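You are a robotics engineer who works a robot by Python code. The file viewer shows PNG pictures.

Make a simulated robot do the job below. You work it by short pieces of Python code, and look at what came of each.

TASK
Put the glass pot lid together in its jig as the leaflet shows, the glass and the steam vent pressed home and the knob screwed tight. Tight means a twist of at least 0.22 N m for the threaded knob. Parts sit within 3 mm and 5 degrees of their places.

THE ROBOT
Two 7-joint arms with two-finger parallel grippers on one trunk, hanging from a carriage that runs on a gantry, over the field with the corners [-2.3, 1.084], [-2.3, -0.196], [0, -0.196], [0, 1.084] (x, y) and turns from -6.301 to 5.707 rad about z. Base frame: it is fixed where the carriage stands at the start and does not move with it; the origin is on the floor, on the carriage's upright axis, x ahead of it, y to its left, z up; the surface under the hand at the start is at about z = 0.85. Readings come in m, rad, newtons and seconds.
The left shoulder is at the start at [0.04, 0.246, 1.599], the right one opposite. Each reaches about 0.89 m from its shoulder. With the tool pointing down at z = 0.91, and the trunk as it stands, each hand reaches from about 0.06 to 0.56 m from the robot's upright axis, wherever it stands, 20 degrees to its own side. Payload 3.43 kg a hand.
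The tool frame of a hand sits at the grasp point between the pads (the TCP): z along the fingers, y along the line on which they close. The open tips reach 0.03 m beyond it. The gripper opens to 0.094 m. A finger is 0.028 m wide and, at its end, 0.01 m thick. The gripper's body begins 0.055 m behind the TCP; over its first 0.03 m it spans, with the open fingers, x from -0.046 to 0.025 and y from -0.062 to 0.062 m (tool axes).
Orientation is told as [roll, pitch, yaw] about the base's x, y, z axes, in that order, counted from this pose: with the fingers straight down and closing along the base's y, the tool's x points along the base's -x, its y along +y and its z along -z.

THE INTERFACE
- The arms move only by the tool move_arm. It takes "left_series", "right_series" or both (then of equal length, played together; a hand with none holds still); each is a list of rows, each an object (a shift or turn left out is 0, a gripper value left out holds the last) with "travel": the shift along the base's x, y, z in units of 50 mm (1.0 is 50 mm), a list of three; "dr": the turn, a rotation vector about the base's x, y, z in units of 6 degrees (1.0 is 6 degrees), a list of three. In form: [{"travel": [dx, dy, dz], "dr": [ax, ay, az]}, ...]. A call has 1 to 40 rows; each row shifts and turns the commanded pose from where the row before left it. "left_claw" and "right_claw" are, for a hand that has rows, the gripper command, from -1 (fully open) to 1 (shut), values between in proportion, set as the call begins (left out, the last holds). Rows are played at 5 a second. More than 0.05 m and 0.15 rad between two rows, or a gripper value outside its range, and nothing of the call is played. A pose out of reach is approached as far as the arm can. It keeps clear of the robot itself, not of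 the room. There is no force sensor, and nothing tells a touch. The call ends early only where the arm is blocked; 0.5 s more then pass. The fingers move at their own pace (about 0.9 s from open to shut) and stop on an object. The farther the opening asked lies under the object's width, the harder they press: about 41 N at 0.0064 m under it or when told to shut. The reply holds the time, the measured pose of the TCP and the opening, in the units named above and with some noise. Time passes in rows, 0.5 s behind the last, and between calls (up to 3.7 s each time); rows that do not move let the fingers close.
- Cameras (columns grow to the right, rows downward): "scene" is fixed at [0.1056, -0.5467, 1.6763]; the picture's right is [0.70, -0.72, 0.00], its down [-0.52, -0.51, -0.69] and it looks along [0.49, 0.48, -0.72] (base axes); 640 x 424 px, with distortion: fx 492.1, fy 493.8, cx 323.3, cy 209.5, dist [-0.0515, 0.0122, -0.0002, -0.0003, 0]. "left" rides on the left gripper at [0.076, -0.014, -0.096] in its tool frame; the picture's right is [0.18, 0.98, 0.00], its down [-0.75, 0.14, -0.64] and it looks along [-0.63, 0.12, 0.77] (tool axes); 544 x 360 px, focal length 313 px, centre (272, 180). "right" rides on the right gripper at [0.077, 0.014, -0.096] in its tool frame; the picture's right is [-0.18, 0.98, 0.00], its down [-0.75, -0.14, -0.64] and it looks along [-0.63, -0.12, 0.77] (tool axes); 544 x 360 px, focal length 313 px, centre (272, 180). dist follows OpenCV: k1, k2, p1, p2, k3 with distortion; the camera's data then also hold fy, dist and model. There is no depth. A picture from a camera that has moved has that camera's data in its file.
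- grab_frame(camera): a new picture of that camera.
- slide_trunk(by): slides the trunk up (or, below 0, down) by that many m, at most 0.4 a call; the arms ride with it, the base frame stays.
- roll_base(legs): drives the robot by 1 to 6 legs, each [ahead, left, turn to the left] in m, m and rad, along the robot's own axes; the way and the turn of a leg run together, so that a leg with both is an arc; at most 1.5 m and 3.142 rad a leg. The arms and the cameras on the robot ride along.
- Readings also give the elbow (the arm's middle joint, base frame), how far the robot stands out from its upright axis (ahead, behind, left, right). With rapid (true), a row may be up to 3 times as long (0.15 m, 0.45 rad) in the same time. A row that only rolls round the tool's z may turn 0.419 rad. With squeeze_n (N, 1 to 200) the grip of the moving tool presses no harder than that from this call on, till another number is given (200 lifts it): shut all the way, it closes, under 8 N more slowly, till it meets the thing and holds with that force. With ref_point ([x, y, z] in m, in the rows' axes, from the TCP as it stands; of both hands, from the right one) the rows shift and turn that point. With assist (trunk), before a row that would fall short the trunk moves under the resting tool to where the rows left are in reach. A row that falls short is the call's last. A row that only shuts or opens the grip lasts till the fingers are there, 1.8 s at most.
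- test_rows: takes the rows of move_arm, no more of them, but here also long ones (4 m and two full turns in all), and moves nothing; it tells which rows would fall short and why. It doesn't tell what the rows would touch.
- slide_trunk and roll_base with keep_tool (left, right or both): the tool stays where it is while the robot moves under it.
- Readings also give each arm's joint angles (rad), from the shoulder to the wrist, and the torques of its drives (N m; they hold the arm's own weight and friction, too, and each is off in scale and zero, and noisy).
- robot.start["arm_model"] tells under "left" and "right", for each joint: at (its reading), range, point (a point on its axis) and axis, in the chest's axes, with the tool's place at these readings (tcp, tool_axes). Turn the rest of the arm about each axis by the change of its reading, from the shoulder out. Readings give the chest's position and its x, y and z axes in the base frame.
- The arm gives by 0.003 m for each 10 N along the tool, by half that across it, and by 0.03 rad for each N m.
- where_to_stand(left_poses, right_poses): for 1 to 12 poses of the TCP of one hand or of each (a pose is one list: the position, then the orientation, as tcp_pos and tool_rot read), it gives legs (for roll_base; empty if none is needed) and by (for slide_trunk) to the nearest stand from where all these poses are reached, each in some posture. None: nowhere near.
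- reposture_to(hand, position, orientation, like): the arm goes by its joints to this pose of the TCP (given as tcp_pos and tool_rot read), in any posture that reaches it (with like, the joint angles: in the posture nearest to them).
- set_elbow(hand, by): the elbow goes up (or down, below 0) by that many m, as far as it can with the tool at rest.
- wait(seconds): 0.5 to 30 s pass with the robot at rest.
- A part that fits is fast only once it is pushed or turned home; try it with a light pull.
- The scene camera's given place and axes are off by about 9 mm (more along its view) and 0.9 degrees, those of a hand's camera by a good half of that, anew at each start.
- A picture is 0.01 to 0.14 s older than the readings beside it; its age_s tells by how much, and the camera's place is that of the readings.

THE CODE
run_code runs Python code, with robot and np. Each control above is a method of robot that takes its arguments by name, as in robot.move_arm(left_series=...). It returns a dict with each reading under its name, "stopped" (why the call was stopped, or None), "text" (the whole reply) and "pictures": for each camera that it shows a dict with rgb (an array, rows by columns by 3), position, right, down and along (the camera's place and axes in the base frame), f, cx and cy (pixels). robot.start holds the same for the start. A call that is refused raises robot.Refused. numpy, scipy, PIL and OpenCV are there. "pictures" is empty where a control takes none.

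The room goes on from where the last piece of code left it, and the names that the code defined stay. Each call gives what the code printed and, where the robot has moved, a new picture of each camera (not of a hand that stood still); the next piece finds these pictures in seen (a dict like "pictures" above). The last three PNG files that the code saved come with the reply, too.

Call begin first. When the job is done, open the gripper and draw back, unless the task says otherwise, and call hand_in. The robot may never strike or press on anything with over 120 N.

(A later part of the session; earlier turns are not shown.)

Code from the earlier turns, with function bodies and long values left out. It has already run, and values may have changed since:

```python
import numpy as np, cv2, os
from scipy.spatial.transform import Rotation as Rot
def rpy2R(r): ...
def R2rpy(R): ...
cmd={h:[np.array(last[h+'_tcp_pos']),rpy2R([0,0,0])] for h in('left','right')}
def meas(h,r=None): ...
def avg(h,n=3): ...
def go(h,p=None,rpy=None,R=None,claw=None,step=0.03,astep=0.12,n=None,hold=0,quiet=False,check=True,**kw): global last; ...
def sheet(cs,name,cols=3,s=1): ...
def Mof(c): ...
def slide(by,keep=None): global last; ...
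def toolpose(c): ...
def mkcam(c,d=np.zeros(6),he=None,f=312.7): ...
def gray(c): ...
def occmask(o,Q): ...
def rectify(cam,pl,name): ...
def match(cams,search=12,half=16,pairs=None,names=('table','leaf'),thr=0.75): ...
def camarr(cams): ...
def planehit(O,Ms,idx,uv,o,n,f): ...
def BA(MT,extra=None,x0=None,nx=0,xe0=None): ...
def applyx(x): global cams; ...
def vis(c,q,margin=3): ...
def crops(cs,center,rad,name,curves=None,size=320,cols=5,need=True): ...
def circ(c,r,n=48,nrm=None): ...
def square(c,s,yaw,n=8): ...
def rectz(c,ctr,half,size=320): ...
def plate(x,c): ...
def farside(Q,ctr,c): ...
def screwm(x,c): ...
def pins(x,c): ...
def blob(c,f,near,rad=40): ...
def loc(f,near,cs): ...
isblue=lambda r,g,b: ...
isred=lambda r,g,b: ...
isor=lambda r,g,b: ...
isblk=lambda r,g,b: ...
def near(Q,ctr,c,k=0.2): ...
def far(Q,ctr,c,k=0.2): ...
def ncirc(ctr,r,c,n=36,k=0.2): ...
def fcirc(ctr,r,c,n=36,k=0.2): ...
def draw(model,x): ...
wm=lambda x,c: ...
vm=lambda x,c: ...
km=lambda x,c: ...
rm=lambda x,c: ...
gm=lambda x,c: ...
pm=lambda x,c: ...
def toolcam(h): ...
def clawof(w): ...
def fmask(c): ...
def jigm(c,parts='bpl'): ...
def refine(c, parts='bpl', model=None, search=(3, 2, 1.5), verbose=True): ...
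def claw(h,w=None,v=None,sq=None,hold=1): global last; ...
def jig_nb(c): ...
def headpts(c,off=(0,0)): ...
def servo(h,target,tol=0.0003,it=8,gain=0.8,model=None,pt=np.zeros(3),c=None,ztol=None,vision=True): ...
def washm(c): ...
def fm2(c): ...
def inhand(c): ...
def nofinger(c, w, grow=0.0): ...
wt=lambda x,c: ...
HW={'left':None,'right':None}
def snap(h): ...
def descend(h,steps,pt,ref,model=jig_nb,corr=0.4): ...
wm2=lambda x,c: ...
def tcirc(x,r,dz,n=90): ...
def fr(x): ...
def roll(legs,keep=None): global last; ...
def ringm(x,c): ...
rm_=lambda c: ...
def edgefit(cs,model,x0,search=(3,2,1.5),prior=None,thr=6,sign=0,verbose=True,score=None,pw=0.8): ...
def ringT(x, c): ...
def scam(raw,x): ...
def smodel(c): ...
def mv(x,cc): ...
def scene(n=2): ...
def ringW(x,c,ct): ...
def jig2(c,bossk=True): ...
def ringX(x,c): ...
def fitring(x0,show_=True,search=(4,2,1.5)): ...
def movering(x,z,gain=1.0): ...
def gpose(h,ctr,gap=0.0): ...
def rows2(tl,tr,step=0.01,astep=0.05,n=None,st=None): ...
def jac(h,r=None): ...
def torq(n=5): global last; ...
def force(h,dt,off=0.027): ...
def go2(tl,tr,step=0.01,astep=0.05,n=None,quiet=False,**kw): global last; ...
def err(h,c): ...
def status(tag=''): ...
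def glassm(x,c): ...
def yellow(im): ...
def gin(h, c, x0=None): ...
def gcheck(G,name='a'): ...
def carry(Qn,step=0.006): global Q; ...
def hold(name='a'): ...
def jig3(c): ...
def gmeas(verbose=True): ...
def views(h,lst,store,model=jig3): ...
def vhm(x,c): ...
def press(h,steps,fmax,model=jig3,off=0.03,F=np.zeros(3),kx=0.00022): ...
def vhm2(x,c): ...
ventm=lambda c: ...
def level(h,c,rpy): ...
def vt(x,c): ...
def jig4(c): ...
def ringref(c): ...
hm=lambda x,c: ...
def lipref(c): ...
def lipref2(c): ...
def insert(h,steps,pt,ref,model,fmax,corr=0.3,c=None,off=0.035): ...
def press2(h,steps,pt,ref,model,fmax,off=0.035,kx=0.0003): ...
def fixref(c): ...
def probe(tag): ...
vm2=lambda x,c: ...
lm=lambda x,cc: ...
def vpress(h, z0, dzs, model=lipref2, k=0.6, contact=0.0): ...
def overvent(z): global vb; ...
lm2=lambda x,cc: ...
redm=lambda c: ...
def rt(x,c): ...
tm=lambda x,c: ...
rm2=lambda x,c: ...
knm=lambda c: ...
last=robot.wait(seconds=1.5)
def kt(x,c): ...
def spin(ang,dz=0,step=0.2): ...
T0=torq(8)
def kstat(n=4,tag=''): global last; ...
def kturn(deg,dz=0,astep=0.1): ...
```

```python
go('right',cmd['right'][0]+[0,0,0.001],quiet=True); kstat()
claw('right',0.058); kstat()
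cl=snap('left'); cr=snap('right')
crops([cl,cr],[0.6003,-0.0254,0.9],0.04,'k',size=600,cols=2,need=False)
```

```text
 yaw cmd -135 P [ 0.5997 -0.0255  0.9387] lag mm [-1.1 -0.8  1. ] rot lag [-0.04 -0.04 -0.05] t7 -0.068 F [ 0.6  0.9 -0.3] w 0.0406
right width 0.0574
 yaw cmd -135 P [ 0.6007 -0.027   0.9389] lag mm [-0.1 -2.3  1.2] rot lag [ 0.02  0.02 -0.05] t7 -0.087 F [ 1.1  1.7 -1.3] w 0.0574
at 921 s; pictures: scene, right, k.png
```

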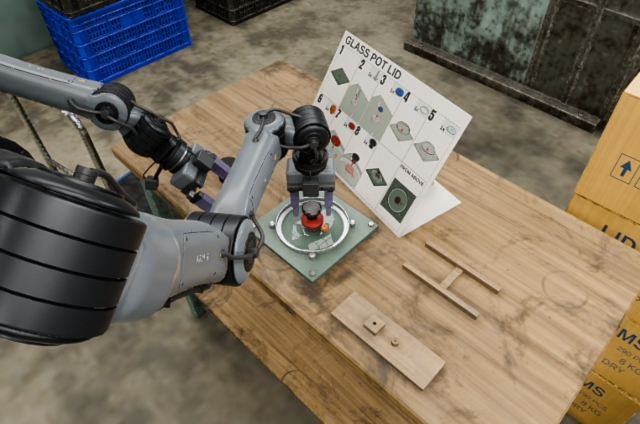

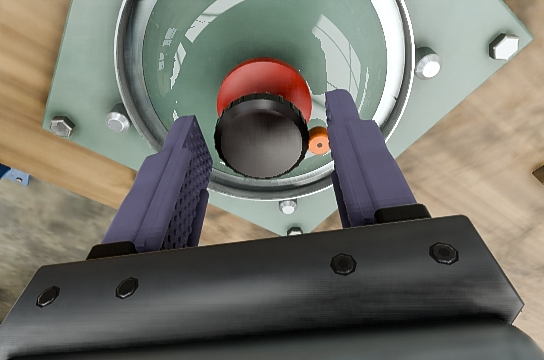

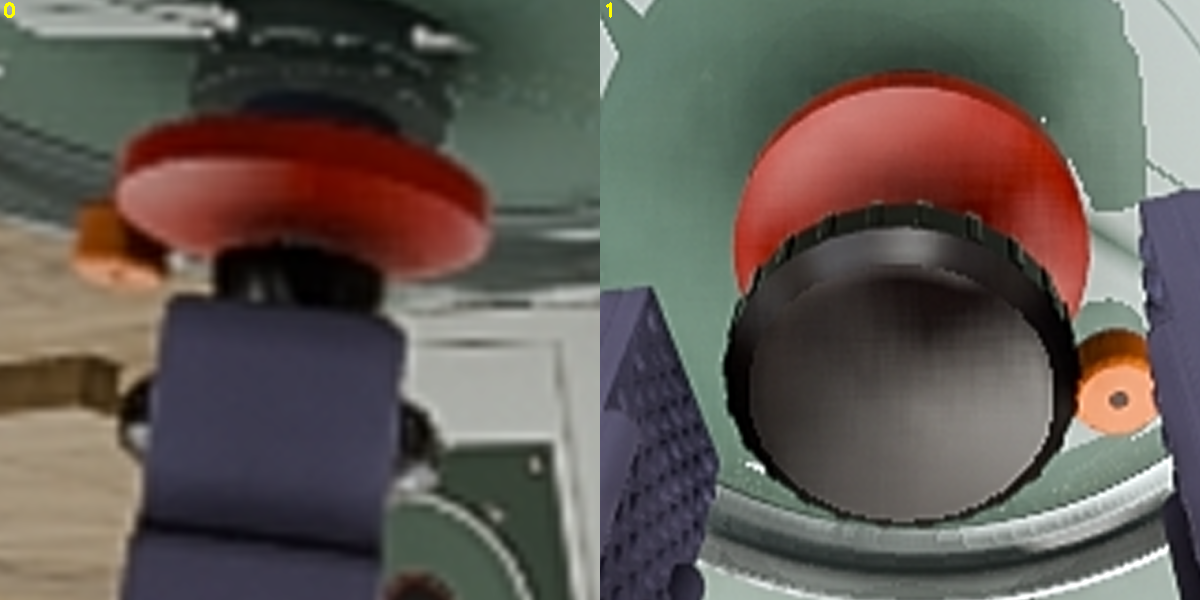

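```python
HW['right']=None
KV=[snap('right')]; LV=[]
for i in range(4):
    kturn(305/4,0,astep=0.3); KV.append(snap('right')); LV.append(snap('left')); kstat(2)
crops(LV,[0.6003,-0.0254,0.905],0.035,'k',size=500,cols=2,need=False)
KV2=[refine(c,model=fixref) for c in KV]
def kw_(x,c):
    return [circ(x[:3],0.018,90)]
xk=edgefit(KV2,kw_,[0.6003,-0.0254,0.9245],search=(4,3,2,1.5))
crops(KV2,[0.6003,-0.0254,0.915],0.035,'k2',curves=kw_(xk,None),size=400,cols=3,need=False)
```

```text
yaw cmd -59 P [ 0.6    -0.027   0.9397] lag mm [-0.8 -2.3  2. ] rot lag [ 0.05  0.03 -0.15] t7 -0.140 F [ 0.   0.2 -0.5] w 0.0574
 yaw cmd 18 P [ 0.6003 -0.0266  0.9389] lag mm [-0.5 -1.9  1.2] rot lag [ 0.04  0.07 -0.25] t7 -0.095 F [-0.1  0.  -0.1] w 0.0574
 yaw cmd 94 P [ 0.5993 -0.0257  0.9405] lag mm [-1.5 -1.   2.8] rot lag [-0.16 -0.13 -0.19] t7 -0.080 F [ 0.1 -0.3 -0.1] w 0.0574
 yaw cmd 170 P [ 0.5996 -0.0261  0.9403] lag mm [-1.2 -1.4  2.6] rot lag [ 0.01 -0.29 -0.06] t7 -0.095 F [ 2.3 -0.4 -1.8] w 0.0574
right refine d [-0.28  0.83  0.54  0.4   0.2  -0.03] tool [ 0.601  -0.0258  0.9401] [  -0.02   -0.01 -135.05] vs cmd [ 0.25 -1.06  2.34]
right refine d [-0.65  0.13  0.36 -0.06  0.29 -0.01] tool [ 0.6    -0.0261  0.94  ] [ -0.02   0.14 -58.91] vs cmd [-0.84 -1.44  2.26]
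right refine d [-0.58  0.53  0.1   0.3   0.49 -0.02] tool [ 0.6005 -0.0263  0.9399] [ 0.12  0.12 17.4 ] vs cmd [-0.28 -1.58  2.11]
right refine d [ 0.19 -0.15 -0.15 -0.06 -0.06 -0.21] tool [ 0.6    -0.0258  0.9404] [-0.22  0.16 93.64] vs cmd [-0.75 -1.06  2.61]
right refine d [ 0.11 -0.12 -0.15  0.07 -0.12  0.14] tool [ 0.6002 -0.0256  0.9402] [ -0.05   0.26 169.94] vs cmd [-0.62 -0.89  2.48]
fit [ 0.6    -0.0252  0.9248] n 372 med 0.2
at 933 s; pictures: scene, right, k.png, k2.png
```

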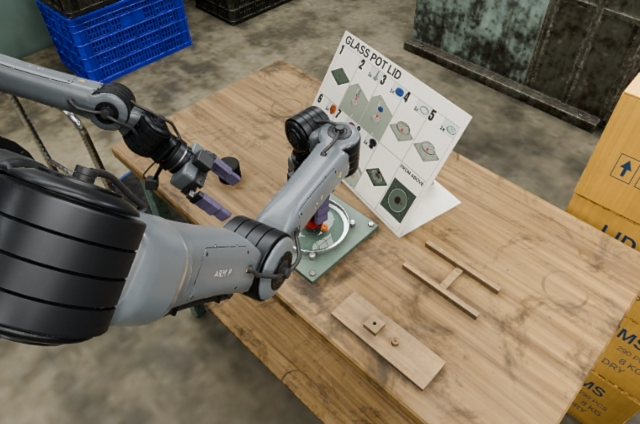

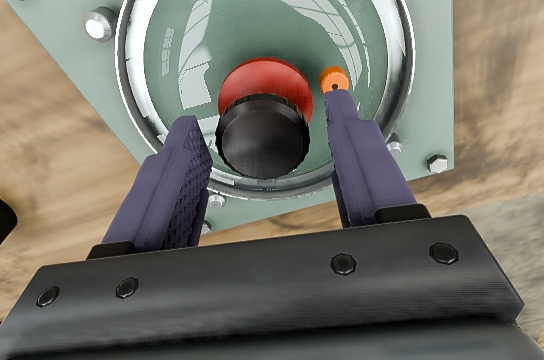

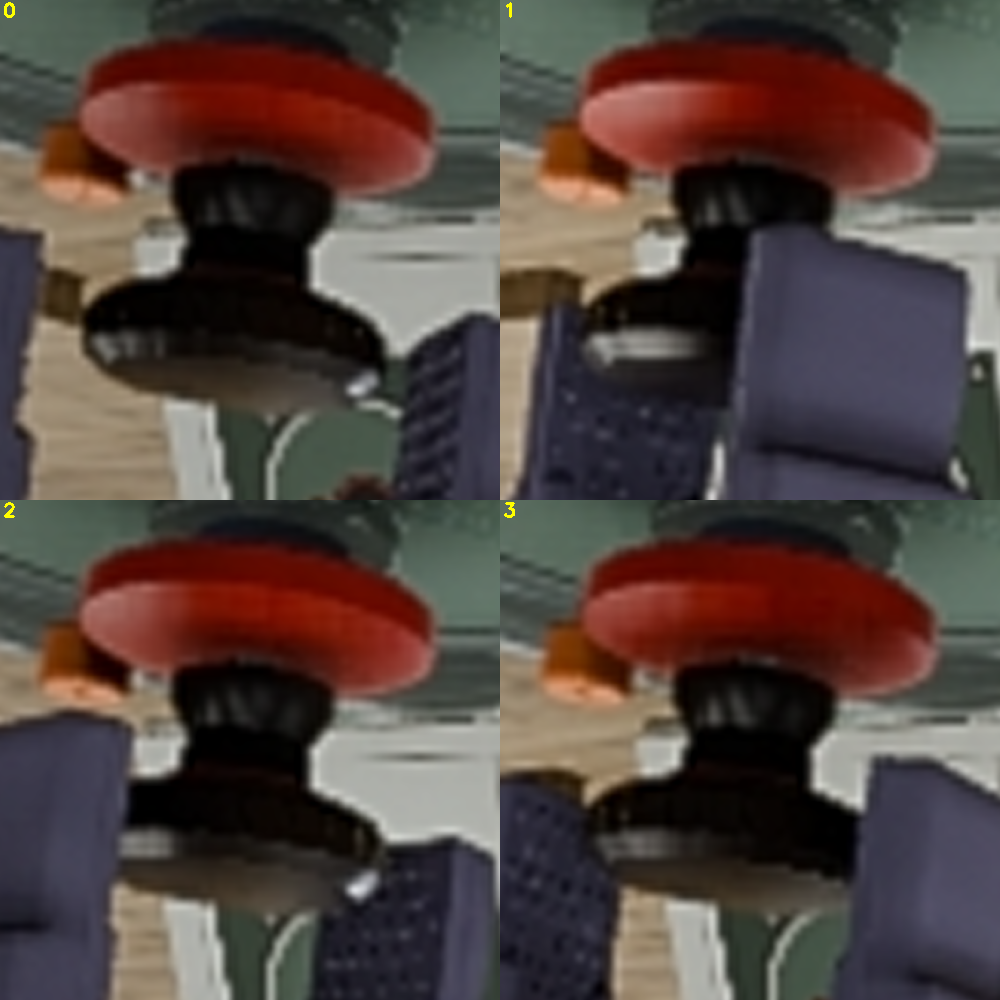

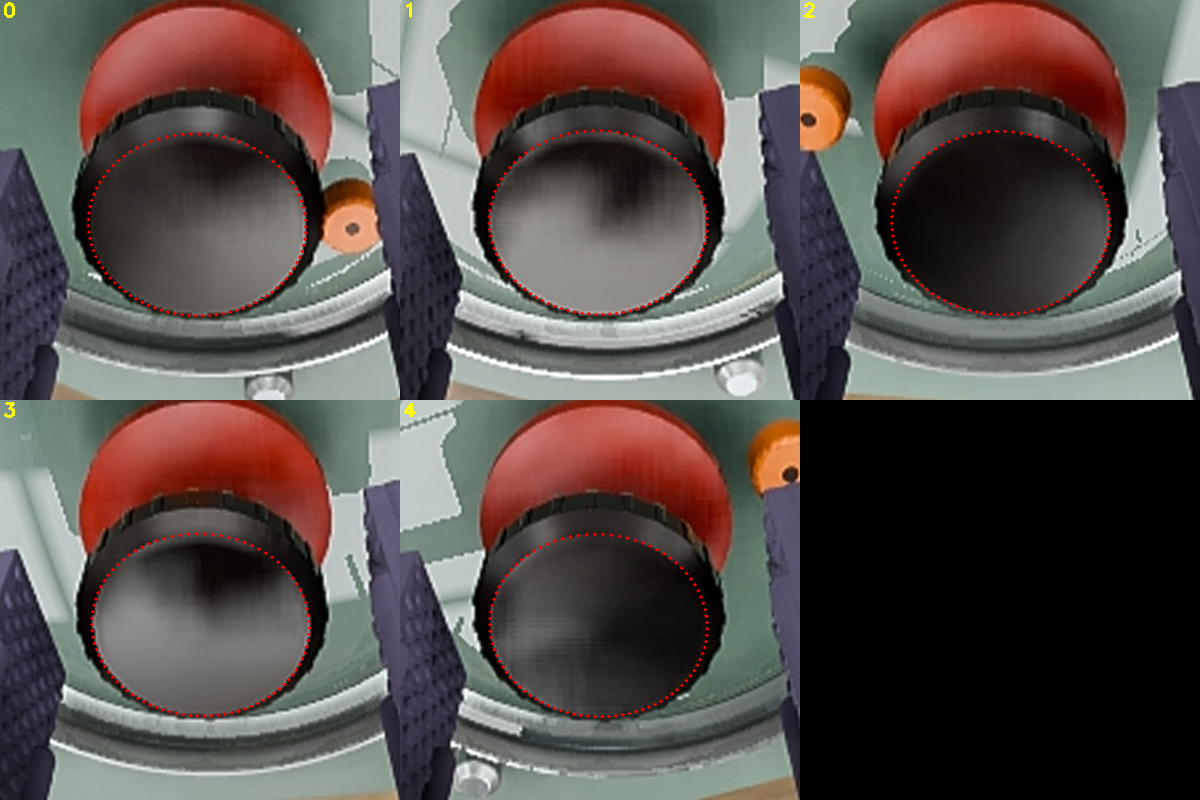

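```python
go('right',[0.6009,-0.0244,0.9335],quiet=True); kstat()
T0=torq(6)
claw('right',v=1,sq=25); kstat()
go('right',cmd['right'][0]+[0,0,-0.002],quiet=True); kstat()
for i in range(10):
    kturn(-30.5,-0.0001,astep=0.14); T,P,dr=kstat(3)
    if abs(T[6]+0.1)>0.25: break
```

```text
yaw cmd 170 P [ 0.5994 -0.0253  0.935 ] lag mm [-1.5 -0.9  1.6] rot lag [ 0.02 -0.24 -0.09] t7 -0.055 F [ 2.1 -0.5 -1. ] w 0.0574
right width 0.0403
 yaw cmd 170 P [ 0.5995 -0.0253  0.9352] lag mm [-1.4 -0.9  1.7] rot lag [ 0.01 -0.29 -0.06] t7 -0.108 F [-0.1  0.1  0.2] w 0.0403
 yaw cmd 170 P [ 0.5998 -0.0252  0.935 ] lag mm [-1.1 -0.7  3.5] rot lag [-0.08 -0.1  -0.06] t7 -0.077 F [ 2.1  0.7 -4.9] w 0.0403
 yaw cmd 140 P [ 0.5997 -0.0255  0.9349] lag mm [-1.2 -1.1  3.5] rot lag [ 0.06  0.15 -0.16] t7 -0.057 F [ 2.5  1.4 -4.9] w 0.0403
 yaw cmd 109 P [ 0.5992 -0.0254  0.9348] lag mm [-1.7 -1.   3.5] rot lag [0.04 0.07 0.15] t7 -0.067 F [ 1.3  1.6 -5. ] w 0.0403
 yaw cmd 79 P [ 0.599  -0.0252  0.9347] lag mm [-1.9 -0.8  3.5] rot lag [0.16 0.2  0.17] t7 -0.033 F [ 1.7  1.1 -4.8] w 0.0403
 yaw cmd 48 P [ 0.6001 -0.0252  0.9345] lag mm [-0.8 -0.8  3.4] rot lag [-0.1   0.4   0.24] t7 -0.010 F [ 1.4  1.2 -4.5] w 0.0403
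 yaw cmd 18 P [ 0.6006 -0.0247  0.9344] lag mm [-0.3 -0.3  3.4] rot lag [-0.03  0.47  0.32] t7 -0.053 F [ 1.9  1.2 -4.8] w 0.0403
 yaw cmd -13 P [ 0.5997 -0.0246  0.9347] lag mm [-1.2 -0.2  3.8] rot lag [0.33 0.4  0.34] t7 -0.047 F [ 0.7  0.7 -4.4] w 0.0403
 yaw cmd -43 P [ 0.5998 -0.025   0.9346] lag mm [-1.1 -0.6  3.8] rot lag [0.56 0.1  0.24] t7 -0.040 F [ 0.6  0.2 -3.8] w 0.0403
 yaw cmd -74 P [ 0.5999 -0.0248  0.9345] lag mm [-1.  -0.4  3.8] rot lag [ 0.25 -0.05 -0.03] t7 -0.050 F [ 1.1  2.9 -4.4] w 0.0403
 yaw cmd -104 P [ 0.6    -0.025   0.9344] lag mm [-0.9 -0.6  3.8] rot lag [ 0.15  0.14 -0.06] t7 -0.050 F [ 1.6  3.  -5.9] w 0.0403
 yaw cmd -135 P [ 0.6012 -0.0259  0.935 ] lag mm [ 0.3 -1.5  4.5] rot lag [ 0.   -0.08  0.13] t7 -0.043 F [ 2.6  3.6 -5.5] w 0.0403
at 962 s; pictures: scene, right
```

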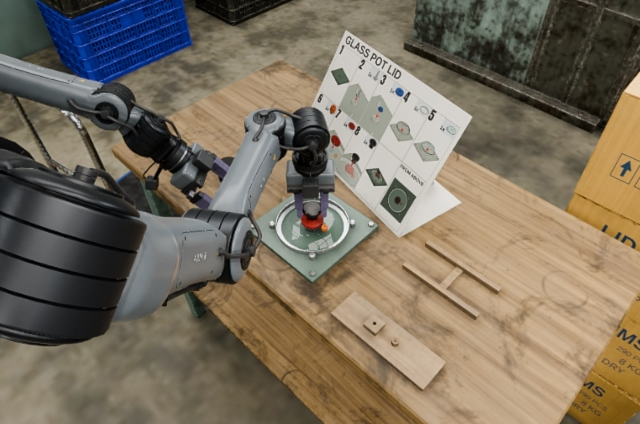

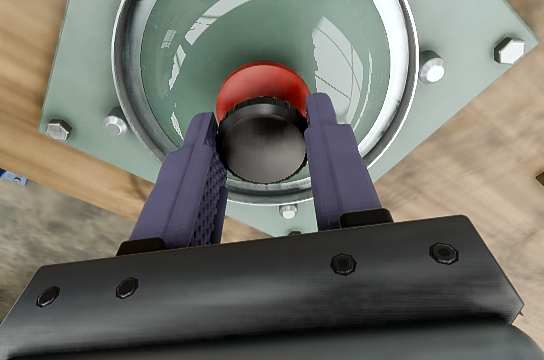

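```python
def rewind(total=305,zup=0.003):
    global KV,KV2,LV,xk
    go('right',cmd['right'][0]+[0,0,zup],quiet=True)
    claw('right',0.058)
    KV=[snap('right')]; LV=[]
    for i in range(4):
        kturn(total/4,0,astep=0.3); KV.append(snap('right')); LV.append(snap('left'))
    KV2=[refine(c,model=fixref,verbose=False) for c in KV]
    xk=edgefit(KV2,kw_,xk,search=(4,3,2,1.5))
    print('knob top',xk.round(5))
    crops(KV2,[0.6003,-0.0254,0.915],0.035,'k2',curves=kw_(xk,None),size=300,cols=5,need=False)
LV0=LV
rewind()
crops([LV0[0],LV[0],LV0[3],LV[3]],[0.6003,-0.0254,0.905],0.035,'k',size=500,cols=2,need=False)
```

```text
right width 0.0583
fit [ 0.5999 -0.0252  0.924 ] n 387 med 0.33
knob top [ 0.5999 -0.0252  0.924 ]
at 974 s; pictures: scene, right, k2.png, k.png
```

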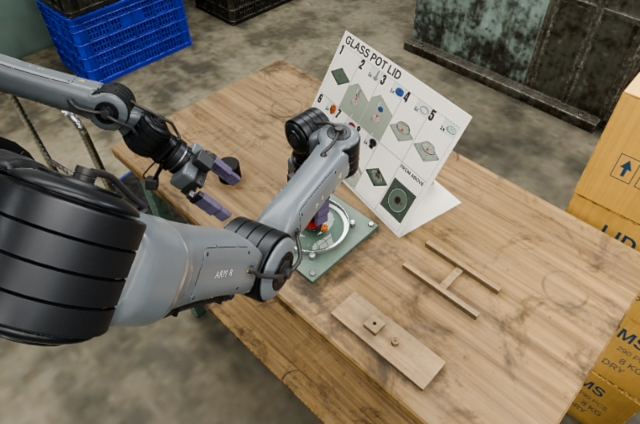

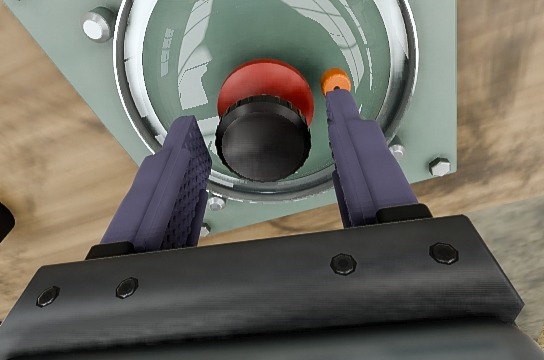

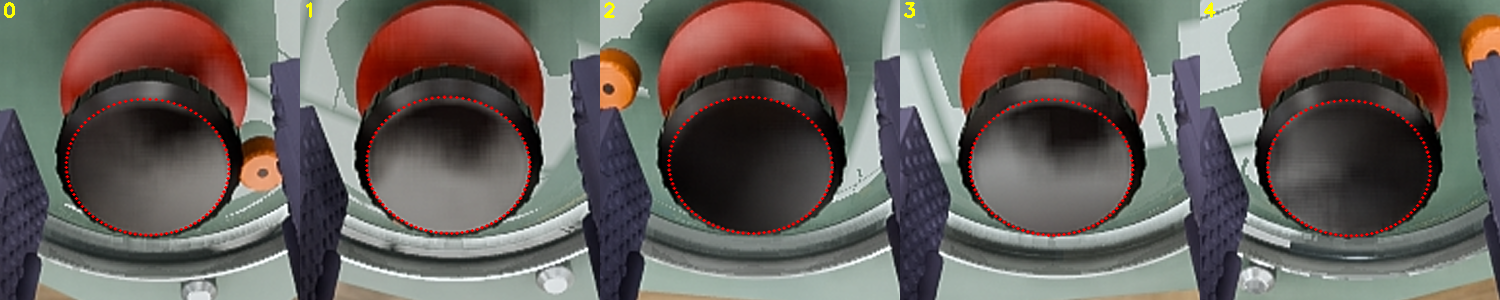

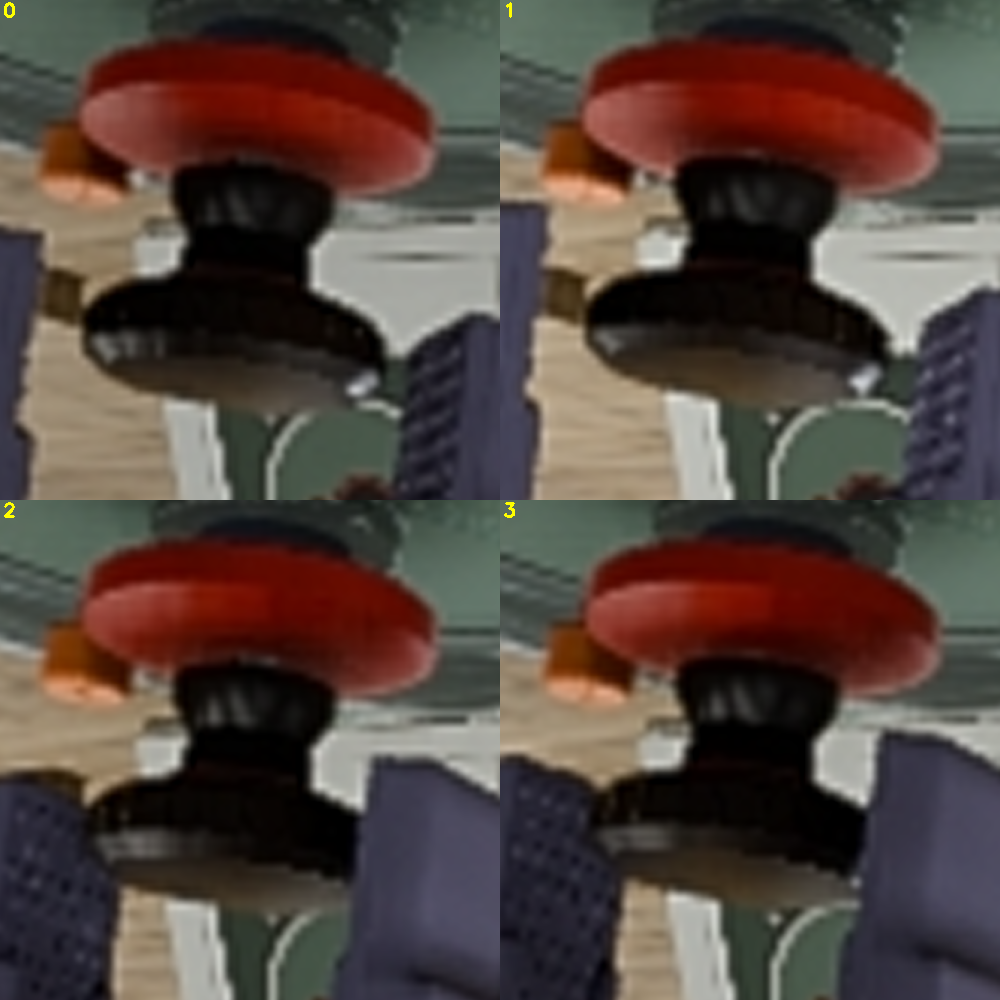

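```python
def stroke(n=10,deg=30.5,lim=0.13):
    global T0
    z=xk[2]+0.0087
    go('right',[0.6007,-0.0245,z],quiet=True)
    T0=torq(4)
    claw('right',v=1,sq=25)
    go('right',cmd['right'][0]+[0,0,-0.001],quiet=True); kstat(3)
    for i in range(n):
        kturn(-deg,-deg/360*0.001,astep=0.14); T,P,dr=kstat(3)
        if T[6]+0.05>lim or dr[2]>0.7: print('TORQUE'); return True
    return False
for k in range(2):
    if stroke(): break
    rewind(zup=0.002)
crops([LV0[0],LV[0]],[0.6003,-0.0254,0.905],0.035,'k',size=500,cols=2,need=False)
```

```text
right width 0.0409
 yaw cmd 170 P [ 0.6004 -0.0252  0.9362] lag mm [-0.3 -0.7  4.5] rot lag [ 0.02 -0.24  0.07] t7 -0.083 F [ 1.2  0.4 -3.2] w 0.0409
 yaw cmd 140 P [ 0.6002 -0.0256  0.9359] lag mm [-0.5 -1.1  4.3] rot lag [-0.09  0.16  0.13] t7 -0.057 F [ 0.8  0.5 -3.7] w 0.0409
 yaw cmd 109 P [ 0.5999 -0.0255  0.9358] lag mm [-0.8 -1.   4.2] rot lag [-0.27  0.09 -0.08] t7 -0.060 F [-0.5  1.2 -3.2] w 0.0409
 yaw cmd 79 P [ 0.5998 -0.0257  0.9357] lag mm [-0.9 -1.2  4.2] rot lag [-0.18  0.27  0.11] t7 -0.043 F [-0.6  1.3 -2.4] w 0.0409
 yaw cmd 48 P [ 0.6    -0.0256  0.9356] lag mm [-0.7 -1.1  4.2] rot lag [-0.02  0.4   0.19] t7 -0.057 F [-0.7  1.6 -2.9] w 0.0409
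 yaw cmd 18 P [ 0.5998 -0.0255  0.9355] lag mm [-0.9 -1.   4.2] rot lag [0.   0.36 0.32] t7 -0.063 F [ 0.6  1.  -3.7] w 0.0409
 yaw cmd -13 P [ 0.6    -0.0254  0.9354] lag mm [-0.7 -0.9  4.2] rot lag [ 0.    0.53 -0.12] t7 -0.047 F [ 0.8  1.3 -4.4] w 0.0409
 yaw cmd -43 P [ 0.5998 -0.0257  0.9354] lag mm [-0.9 -1.2  4.3] rot lag [ 0.36  0.29 -0.1 ] t7 -0.040 F [ 0.5  1.6 -4.7] w 0.0409
 yaw cmd -74 P [ 0.6007 -0.0252  0.936 ] lag mm [ 0.  -0.7  5. ] rot lag [ 0.28  0.08 -0.08] t7 -0.060 F [ 0.8  2.7 -5.1] w 0.0409
 yaw cmd -104 P [ 0.6005 -0.0252  0.936 ] lag mm [-0.2 -0.7  5. ] rot lag [ 0.33 -0.09  0.3 ] t7 -0.073 F [ 0.9  3.3 -2.9] w 0.0409
 yaw cmd -135 P [ 0.6009 -0.0249  0.9358] lag mm [ 0.2 -0.4  4.9] rot lag [ 0.04  0.12 -0.05] t7 -0.060 F [ 1.2  2.2 -4.1] w 0.0409
right width 0.0575
fit [ 0.6    -0.0253  0.9231] n 380 med 0.19
knob top [ 0.6    -0.0253  0.9231]
right width 0.0401
 yaw cmd 170 P [ 0.6006 -0.025   0.9366] lag mm [-0.1 -0.5  5.8] rot lag [-0.01 -0.4   0.17] t7 -0.093 F [ 0.9  0.5 -2.6] w 0.0401
 yaw cmd 140 P [ 0.5995 -0.0249  0.936 ] lag mm [-1.2 -0.4  5.3] rot lag [-0.37  0.09  0.13] t7 -0.027 F [ 0.3  0.7 -2.7] w 0.0401
 yaw cmd 109 P [ 0.5995 -0.025   0.9359] lag mm [-1.2 -0.5  5.2] rot lag [-0.18  0.18  0.26] t7 -0.060 F [-0.4  1.3 -2.5] w 0.0401
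 yaw cmd 79 P [ 0.5993 -0.0249  0.9358] lag mm [-1.4 -0.4  5.2] rot lag [-0.37  0.19 -0.01] t7 -0.013 F [-0.7  1.5 -2. ] w 0.0401
 yaw cmd 48 P [ 0.5993 -0.0249  0.9358] lag mm [-1.4 -0.4  5.3] rot lag [-0.21  0.19 -0.16] t7 -0.087 F [-0.5  1.6 -2.9] w 0.0401
 yaw cmd 18 P [ 0.5994 -0.0251  0.9357] lag mm [-1.3 -0.6  5.3] rot lag [ 0.12  0.4  -0.14] t7 -0.053 F [-0.4  1.6 -3. ] w 0.0401
 yaw cmd -13 P [ 0.5994 -0.0248  0.9356] lag mm [-1.3 -0.3  5.3] rot lag [-0.13  0.21  0.05] t7 -0.057 F [-0.1  2.  -3.5] w 0.0401
 yaw cmd -43 P [ 0.5996 -0.025   0.9355] lag mm [-1.1 -0.5  5.3] rot lag [0.07 0.41 0.07] t7 -0.053 F [ 0.5  2.3 -4.8] w 0.0401
 yaw cmd -74 P [ 0.5993 -0.025   0.9355] lag mm [-1.4 -0.5  5.4] rot lag [0.06 0.02 0.11] t7 -0.107 F [ 0.4  3.1 -2.2] w 0.0401
 yaw cmd -104 P [ 0.601 -0.026  0.935] lag mm [ 0.3 -1.5  4.9] rot lag [ 0.14  0.08 -0.29] t7 -0.027 F [ 2.4  3.7 -6.5] w 0.0401
 yaw cmd -135 P [ 0.6009 -0.0258  0.9349] lag mm [ 0.2 -1.3  4.9] rot lag [ 0.    0.   -0.28] t7 -0.067 F [ 1.9  3.2 -5.6] w 0.0401
right width 0.0583
fit [ 0.6    -0.0251  0.9222] n 380 med 0.26
knob top [ 0.6    -0.0251  0.9222]
at 1051 s; pictures: scene, k2.png, k.png
```

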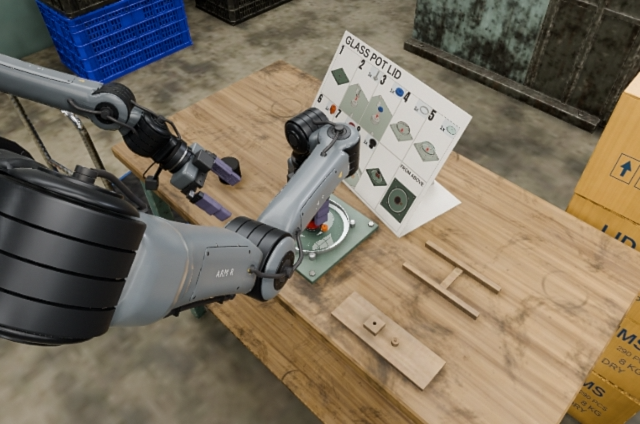

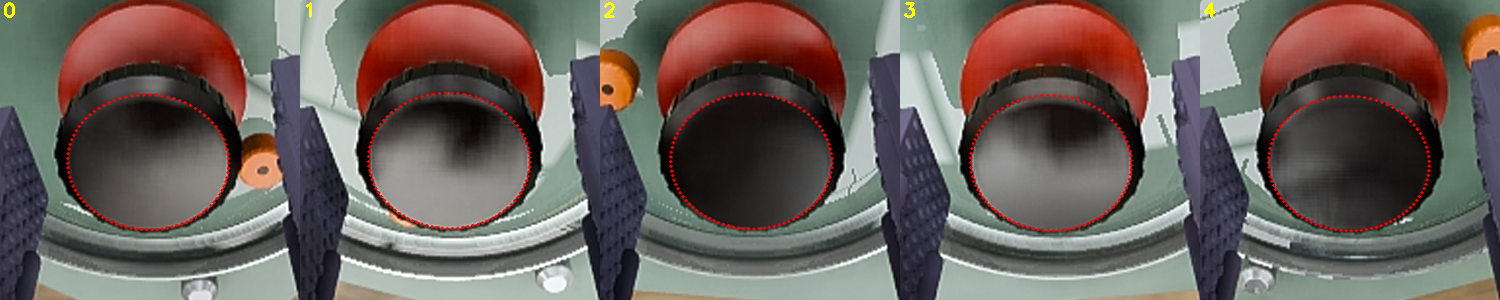

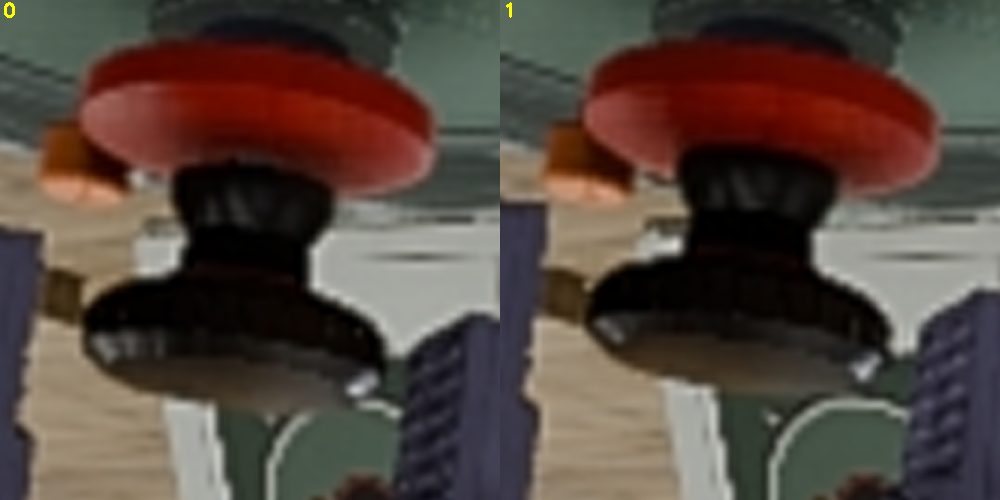

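```python
def stroke(n=10,deg=30.5,lim=0.13):
    global T0
    kstat(2,'free')
    p,_=meas('right')
    go('right',[0.6007,-0.0245,cmd['right'][0][2]+(xk[2]+0.0105-p[2])],quiet=True)
    T0=torq(4); kstat(2,'free')
    claw('right',v=1,sq=30)
    go('right',cmd['right'][0]+[0,0,-0.0008],quiet=True); kstat(3)
    for i in range(n):
        kturn(-deg,-deg/360*0.001,astep=0.1); T,P,dr=kstat(2)
        if T[6]+0.05>lim or dr[2]>0.7: print('TORQUE'); return True
    return False
if not stroke(20,15.25): rewind(zup=0.0015)
crops([LV0[0],snap('left')],[0.6003,-0.0254,0.905],0.035,'k',size=500,cols=2,need=False)
```

```text
free yaw cmd 170 P [ 0.5996 -0.025   0.9359] lag mm [-1.1 -0.5  3.9] rot lag [ 0.01 -0.29 -0.  ] t7 -0.005 F [-0.3 -0.  -0.2] w 0.0583
free yaw cmd 170 P [ 0.5999 -0.0263  0.9326] lag mm [-0.8 -1.8  3.8] rot lag [ 0.01 -0.29 -0.  ] t7 -0.110 F [ 0.8 -0.1 -1.3] w 0.0583
right width 0.0406
 yaw cmd 170 P [ 0.6002 -0.0262  0.9326] lag mm [-0.5 -1.7  4.6] rot lag [ 0.01 -0.37 -0.04] t7 -0.103 F [ 1.4  0.3 -2.8] w 0.0406
 yaw cmd 155 P [ 0.6004 -0.0262  0.9325] lag mm [-0.3 -1.7  4.5] rot lag [-0.11 -0.11 -0.02] t7 -0.040 F [ 1.6 -0.  -3.9] w 0.0406
 yaw cmd 140 P [ 0.6003 -0.0263  0.9325] lag mm [-0.4 -1.8  4.6] rot lag [-0.12 -0.05 -0.16] t7 -0.060 F [ 0.4  0.1 -1.2] w 0.0406
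 yaw cmd 124 P [ 0.6003 -0.0264  0.9325] lag mm [-0.4 -1.9  4.6] rot lag [-0.08  0.02  0.14] t7 -0.105 F [-0.6  0.3 -0.3] w 0.0406
 yaw cmd 109 P [ 0.6004 -0.0264  0.9324] lag mm [-0.3 -1.9  4.6] rot lag [-0.15  0.25 -0.02] t7 -0.045 F [-0.1  0.8 -2.4] w 0.0406
 yaw cmd 94 P [ 0.6001 -0.0266  0.9324] lag mm [-0.6 -2.1  4.6] rot lag [-0.    0.06 -0.07] t7 -0.100 F [-1.4  0.9  0.4] w 0.0406
 yaw cmd 79 P [ 0.6001 -0.0265  0.9324] lag mm [-0.6 -2.   4.7] rot lag [-0.12  0.26  0.11] t7 -0.100 F [-1.5  1.1  0.4] w 0.0406
 yaw cmd 63 P [ 0.6    -0.0265  0.9324] lag mm [-0.7 -2.   4.7] rot lag [-0.02  0.21 -0.11] t7 -0.090 F [-1.7  1.4  0.5] w 0.0406
 yaw cmd 48 P [ 0.6    -0.0262  0.9322] lag mm [-0.7 -1.7  4.5] rot lag [-0.21  0.19  0.07] t7 -0.015 F [-0.1  1.  -3.1] w 0.0406
 yaw cmd 33 P [ 0.6    -0.0264  0.9322] lag mm [-0.7 -1.8  4.6] rot lag [-0.04  0.38  0.02] t7 -0.095 F [-0.9  1.3 -0.5] w 0.0406
 yaw cmd 18 P [ 0.5998 -0.0261  0.9322] lag mm [-0.9 -1.6  4.6] rot lag [-0.11  0.15  0.2 ] t7 -0.065 F [-0.9  1.2 -0.6] w 0.0406
 yaw cmd 2 P [ 0.5998 -0.0261  0.9322] lag mm [-0.9 -1.6  4.7] rot lag [-0.01  0.29  0.04] t7 -0.090 F [-0.8  1.8 -0.7] w 0.0406
 yaw cmd -13 P [ 0.5998 -0.026   0.9321] lag mm [-0.9 -1.5  4.6] rot lag [ 0.02  0.35 -0.01] t7 -0.085 F [-0.7  1.6 -0.5] w 0.0406
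 yaw cmd -28 P [ 0.6    -0.0261  0.9321] lag mm [-0.7 -1.6  4.7] rot lag [ 0.28  0.34 -0.05] t7 -0.045 F [-0.7  1.8 -0.9] w 0.0406
 yaw cmd -43 P [ 0.5999 -0.0262  0.932 ] lag mm [-0.8 -1.7  4.6] rot lag [0.34 0.19 0.44] t7 -0.085 F [-0.2  2.  -1.4] w 0.0406
 yaw cmd -59 P [ 0.5999 -0.0261  0.932 ] lag mm [-0.8 -1.6  4.6] rot lag [0.36 0.12 0.11] t7 -0.105 F [ 0.1  3.1 -1.4] w 0.0406
 yaw cmd -74 P [ 0.5989 -0.0253  0.9316] lag mm [-1.8 -0.8  4.3] rot lag [ 0.5  -0.09  0.14] t7 -0.090 F [ 0.2  2.9 -2.1] w 0.0406
 yaw cmd -89 P [ 0.5992 -0.0251  0.9316] lag mm [-1.5 -0.6  4.3] rot lag [0.23 0.23 0.04] t7 -0.080 F [ 0.9  3.5 -2.7] w 0.0406
 yaw cmd -104 P [ 0.5992 -0.0251  0.9316] lag mm [-1.5 -0.6  4.4] rot lag [0.18 0.01 0.28] t7 -0.105 F [ 0.8  3.5 -2.5] w 0.0406
 yaw cmd -120 P [ 0.5992 -0.0252  0.9315] lag mm [-1.5 -0.7  4.3] rot lag [0.08 0.02 0.06] t7 -0.030 F [ 1.2  3.3 -2.6] w 0.0406
 yaw cmd -135 P [ 0.5992 -0.0252  0.9315] lag mm [-1.5 -0.7  4.4] rot lag [ 0.08 -0.08  0.3 ] t7 -0.055 F [ 1.2  2.7 -2.1] w 0.0406
right width 0.0574
fit [ 0.6    -0.0251  0.9214] n 381 med 0.19
knob top [ 0.6    -0.0251  0.9214]
at 1100 s; pictures: scene, k2.png, k.png
```

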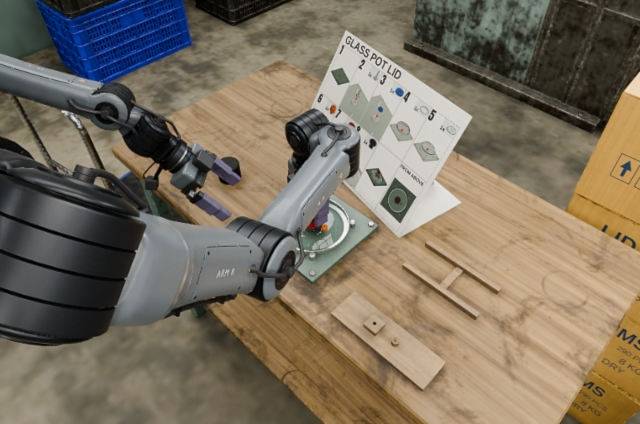

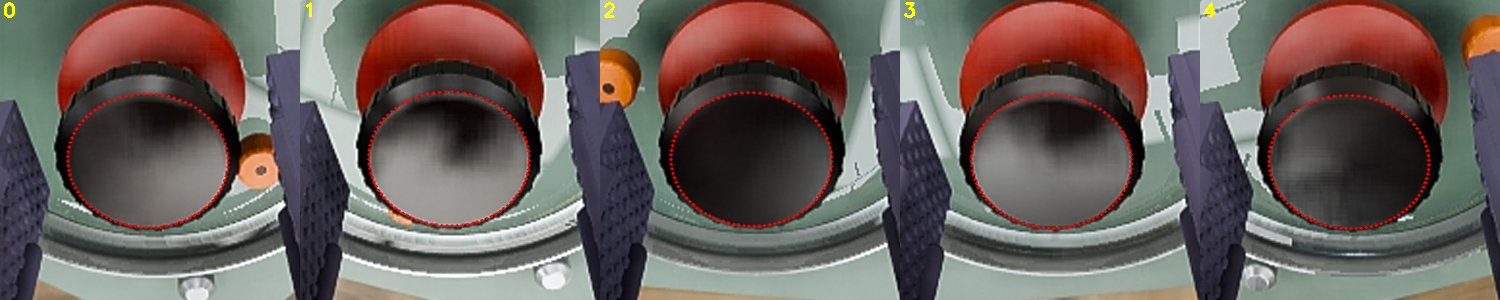

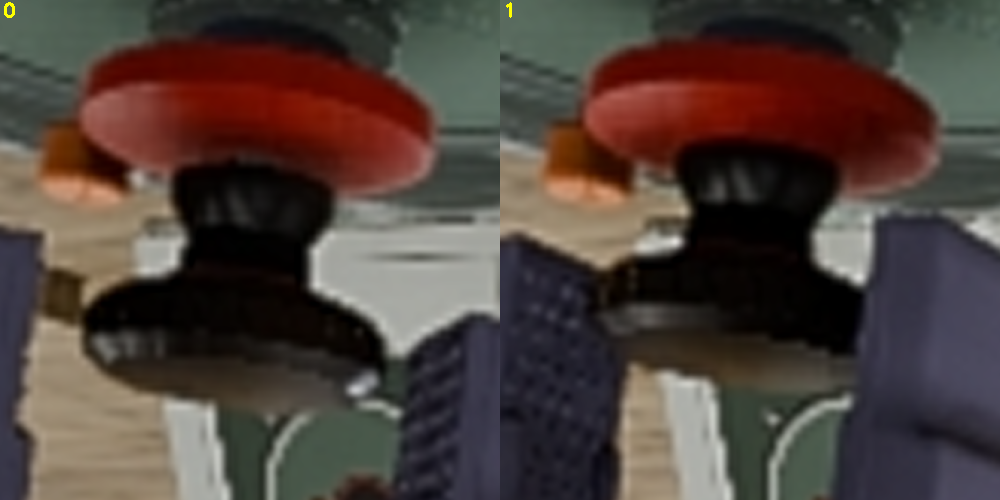

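```python
def stroke(n=10,deg=30.5,lim=0.13,sq=14):
    global T0
    kstat(2,'free')
    p,_=meas('right')
    go('right',[0.6007,-0.0245,cmd['right'][0][2]+(xk[2]+0.0105-p[2])],quiet=True)
    T0=torq(4); kstat(2,'free')
    claw('right',v=1,sq=sq)
    go('right',cmd['right'][0]+[0,0,-0.001],quiet=True); kstat(3)
    for i in range(n):
        kturn(-deg,-deg/360*0.001,astep=0.1); T,P,dr=kstat(2)
        if T[6]+0.06>lim or dr[2]>0.7 or T[6]+0.06<-lim: print('TORQUE'); return True
    return False
if not stroke(30,305/30): rewind(zup=0.0015)
crops([LV0[0],snap('left')],[0.6003,-0.0254,0.905],0.035,'k',size=500,cols=2,need=False)
```

```text
free yaw cmd 170 P [ 0.5993 -0.0252  0.9342] lag mm [-1.4 -0.7  5.5] rot lag [ 0.08 -0.19  0.11] t7 -0.085 F [ 0.6 -0.  -0.6] w 0.0574
free yaw cmd 170 P [ 0.5997 -0.0272  0.9316] lag mm [-1.  -2.7  5.2] rot lag [ 0.08 -0.19  0.11] t7 -0.070 F [ 0.3 -0.1 -0.5] w 0.0574
right width 0.0406
 yaw cmd 170 P [ 0.6    -0.0272  0.9315] lag mm [-0.7 -2.7  6.1] rot lag [ 0.05 -0.18  0.11] t7 -0.107 F [ 0.8 -0.1 -2.4] w 0.0406
 yaw cmd 160 P [ 0.6001 -0.0271  0.9315] lag mm [-0.6 -2.6  6.1] rot lag [-0.11  0.04  0.37] t7 -0.070 F [ 1.6  0.3 -3.9] w 0.0406
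 yaw cmd 150 P [ 0.6003 -0.0271  0.9314] lag mm [-0.4 -2.6  6.1] rot lag [-0.32  0.25  0.33] t7 -0.035 F [ 0.9  0.5 -3.5] w 0.0406
 yaw cmd 140 P [ 0.6002 -0.0272  0.9314] lag mm [-0.5 -2.7  6.1] rot lag [-0.01  0.16  0.36] t7 -0.075 F [ 0.2  0.8 -2.9] w 0.0406
 yaw cmd 129 P [ 0.6    -0.0272  0.9314] lag mm [-0.7 -2.7  6.1] rot lag [-0.2   0.06  0.27] t7 -0.045 F [ 0.4  0.9 -3.1] w 0.0406
 yaw cmd 119 P [ 0.6001 -0.0271  0.9314] lag mm [-0.6 -2.6  6.2] rot lag [-0.17  0.3   0.35] t7 -0.105 F [-0.1  0.5 -2. ] w 0.0406
 yaw cmd 109 P [ 0.6001 -0.0256  0.9304] lag mm [-0.6 -1.1  5.2] rot lag [-0.24  0.16  0.21] t7 -0.055 F [ 0.2  0.5 -2.6] w 0.0406
 yaw cmd 99 P [ 0.6    -0.0259  0.9304] lag mm [-0.7 -1.4  5.2] rot lag [-0.05  0.11  0.29] t7 -0.060 F [ 0.2  0.9 -3.1] w 0.0406
 yaw cmd 89 P [ 0.6    -0.0255  0.9304] lag mm [-0.7 -1.   5.2] rot lag [-0.23  0.06  0.2 ] t7 -0.025 F [-0.3  1.3 -2.5] w 0.0406
 yaw cmd 79 P [ 0.5999 -0.0257  0.9304] lag mm [-0.8 -1.2  5.3] rot lag [0.09 0.16 0.11] t7 -0.035 F [-0.3  1.5 -3.5] w 0.0406
 yaw cmd 68 P [ 0.6    -0.0256  0.9303] lag mm [-0.7 -1.1  5.2] rot lag [-0.08  0.28  0.25] t7 -0.010 F [-0.5  1.8 -3.1] w 0.0406
 yaw cmd 58 P [ 0.6002 -0.0253  0.9303] lag mm [-0.6 -0.8  5.2] rot lag [-0.3   0.39  0.22] t7 -0.085 F [ 0.7  0.7 -3.3] w 0.0406
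 yaw cmd 48 P [ 0.6003 -0.0254  0.9303] lag mm [-0.4 -0.9  5.3] rot lag [-0.02  0.4   0.07] t7 -0.035 F [ 0.8  1.2 -3.3] w 0.0406
 yaw cmd 38 P [ 0.6004 -0.0253  0.9303] lag mm [-0.3 -0.8  5.3] rot lag [-0.03  0.41  0.67] t7 -0.055 F [ 0.7  1.2 -3.6] w 0.0406
 yaw cmd 28 P [ 0.6003 -0.0253  0.9303] lag mm [-0.4 -0.8  5.3] rot lag [-0.01  0.26  0.29] t7 -0.050 F [ 0.7  1.3 -3.4] w 0.0406
 yaw cmd 18 P [ 0.6002 -0.0251  0.9303] lag mm [-0.5 -0.6  5.3] rot lag [-0.12  0.2   0.32] t7 -0.060 F [-0.2  2.1 -3. ] w 0.0406
 yaw cmd 7 P [ 0.6003 -0.0251  0.9303] lag mm [-0.4 -0.6  5.4] rot lag [-0.09  0.28  0.12] t7 -0.045 F [-0.2  2.3 -3.1] w 0.0406
 yaw cmd -3 P [ 0.6004 -0.0252  0.9303] lag mm [-0.3 -0.7  5.4] rot lag [0.01 0.29 0.31] t7 -0.050 F [ 0.   2.6 -3.5] w 0.0406
 yaw cmd -13 P [ 0.6004 -0.0252  0.9303] lag mm [-0.3 -0.7  5.4] rot lag [0.08 0.34 0.28] t7 -0.055 F [ 0.2  2.1 -4. ] w 0.0406
 yaw cmd -23 P [ 0.6004 -0.0253  0.9303] lag mm [-0.3 -0.8  5.4] rot lag [0.13 0.32 0.31] t7 -0.045 F [ 0.2  2.2 -3.7] w 0.0406
 yaw cmd -33 P [ 0.6003 -0.0253  0.9303] lag mm [-0.4 -0.8  5.5] rot lag [0.21 0.11 0.45] t7 -0.035 F [ 0.3  2.7 -4.3] w 0.0406
 yaw cmd -43 P [ 0.6003 -0.0254  0.9303] lag mm [-0.4 -0.9  5.5] rot lag [0.2  0.05 0.41] t7 -0.025 F [ 0.4  2.2 -4.4] w 0.0406
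 yaw cmd -54 P [ 0.6002 -0.0254  0.9303] lag mm [-0.5 -0.9  5.5] rot lag [0.18 0.14 0.32] t7 -0.050 F [ 0.7  2.8 -3.9] w 0.0406
 yaw cmd -64 P [ 0.6001 -0.0254  0.9303] lag mm [-0.6 -0.9  5.6] rot lag [ 0.05 -0.1   0.52] t7 -0.070 F [ 0.   3.1 -1.8] w 0.0406
 yaw cmd -74 P [ 0.6001 -0.0253  0.9302] lag mm [-0.6 -0.8  5.5] rot lag [ 0.17 -0.19  0.15] t7 0.000 F [ 1.3  3.6 -4.4] w 0.0406
 yaw cmd -84 P [ 0.6004 -0.0254  0.9303] lag mm [-0.3 -0.9  5.6] rot lag [0.37 0.01 0.14] t7 -0.050 F [ 1.5  2.9 -4.9] w 0.0406
 yaw cmd -94 P [ 0.6003 -0.0253  0.9303] lag mm [-0.4 -0.8  5.6] rot lag [ 0.28 -0.13  0.48] t7 -0.060 F [ 2.   3.4 -5.2] w 0.0406
 yaw cmd -104 P [ 0.6001 -0.0253  0.9302] lag mm [-0.6 -0.8  5.6] rot lag [ 0.18 -0.22  0.51] t7 -0.040 F [ 1.4  3.8 -2.9] w 0.0406
 yaw cmd -115 P [ 0.6001 -0.0253  0.9302] lag mm [-0.6 -0.8  5.6] rot lag [ 0.07 -0.41  0.25] t7 -0.040 F [ 2.   3.4 -4.9] w 0.0406
 yaw cmd -125 P [ 0.6001 -0.0253  0.9302] lag mm [-0.6 -0.8  5.6] rot lag [ 0.03 -0.37  0.33] t7 -0.005 F [ 2.6  4.  -5.5] w 0.0406
 yaw cmd -135 P [ 0.6002 -0.0253  0.9302] lag mm [-0.5 -0.8  5.7] rot lag [-0.08 -0.24  0.41] t7 -0.055 F [ 2.5  3.  -5.5] w 0.0406
right width 0.0574
fit [ 0.5999 -0.0252  0.9211] n 388 med 0.28
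knob top [ 0.5999 -0.0252  0.9211]
at 1159 s; pictures: scene, k2.png, k.png
```

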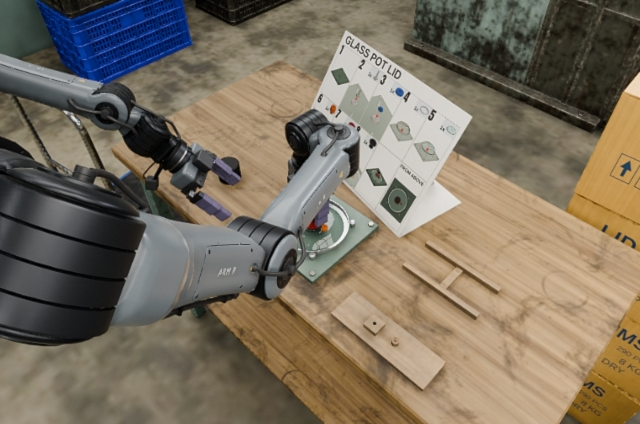

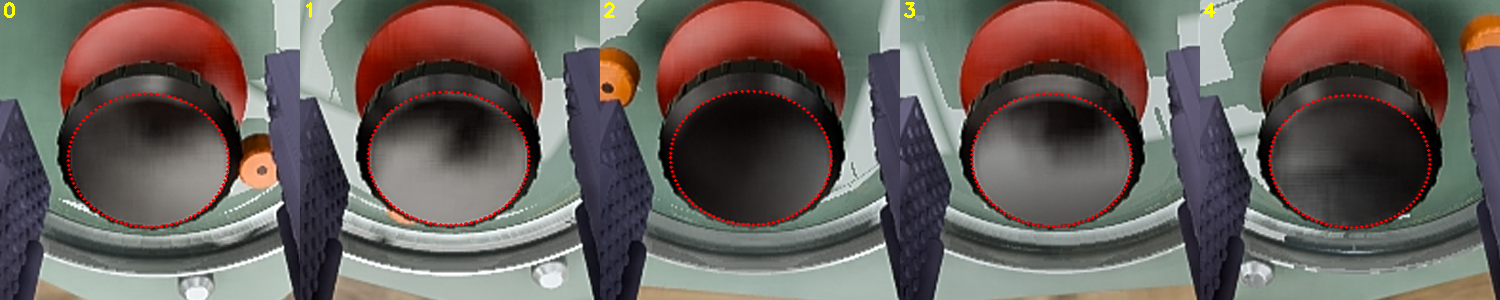

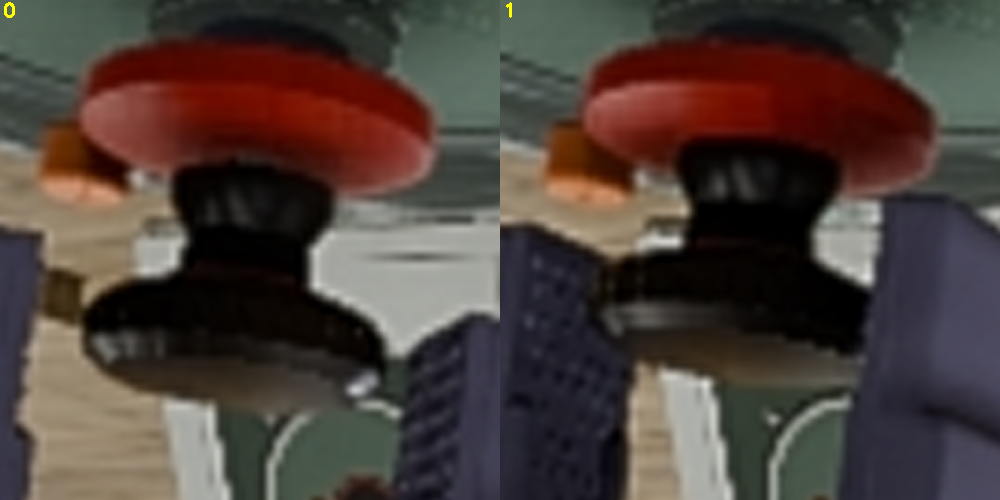

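```python
tight=stroke(30,305/30)
if not tight: rewind(zup=0.0015)
crops([LV0[0],snap('left')],[0.6003,-0.0254,0.895],0.045,'k',size=600,cols=2,need=False)
```

```text
free yaw cmd 170 P [ 0.6004 -0.0252  0.9307] lag mm [-0.3 -0.7  4.7] rot lag [-0.14 -0.15  0.34] t7 -0.100 F [ 0.3 -0.1 -0.8] w 0.0574
free yaw cmd 170 P [ 0.6015 -0.0247  0.9325] lag mm [ 0.8 -0.2  5.6] rot lag [-0.14 -0.15  0.34] t7 -0.095 F [ 0.3  0.1 -0.5] w 0.0574
right width 0.0411
 yaw cmd 170 P [ 0.6015 -0.0249  0.9325] lag mm [ 0.8 -0.4  6.6] rot lag [-0.03 -0.17  0.34] t7 -0.133 F [ 0.   0.  -0.4] w 0.0411
 yaw cmd 160 P [ 0.6014 -0.025   0.9325] lag mm [ 0.7 -0.5  6.6] rot lag [-0.12 -0.32  0.25] t7 -0.040 F [-0.3 -0.1 -0.6] w 0.0411
 yaw cmd 150 P [ 0.6014 -0.0251  0.9325] lag mm [ 0.7 -0.6  6.6] rot lag [-0.14 -0.25  0.51] t7 -0.055 F [ 0.1  0.3 -0.6] w 0.0411
 yaw cmd 140 P [ 0.6013 -0.0251  0.9325] lag mm [ 0.6 -0.6  6.7] rot lag [-0.1  -0.21  0.3 ] t7 -0.065 F [-1.1  0.5  0.5] w 0.0411
 yaw cmd 129 P [ 0.5999 -0.0252  0.9325] lag mm [-0.8 -0.7  6.7] rot lag [-0.22 -0.18  0.44] t7 -0.060 F [-0.7  0.6 -0.6] w 0.0411
 yaw cmd 119 P [ 0.5998 -0.0253  0.9325] lag mm [-0.9 -0.8  6.7] rot lag [-0.27 -0.22  0.64] t7 0.000 F [-1.   0.4 -0.1] w 0.0411
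 yaw cmd 109 P [ 0.5997 -0.0253  0.9324] lag mm [-1.  -0.8  6.7] rot lag [-0.22 -0.08  0.69] t7 -0.005 F [-1.2  0.5  0.4] w 0.0411
 yaw cmd 99 P [ 0.5996 -0.0253  0.9324] lag mm [-1.1 -0.8  6.7] rot lag [-0.34 -0.03  0.63] t7 0.015 F [-1.3  0.8  0.2] w 0.0411
 yaw cmd 89 P [ 0.5995 -0.0253  0.9324] lag mm [-1.2 -0.8  6.7] rot lag [-0.43  0.01  0.74] t7 0.055 F [-1.1  0.9 -0.2] w 0.0411
TORQUE
at 1176 s; pictures: scene, right, k.png
```

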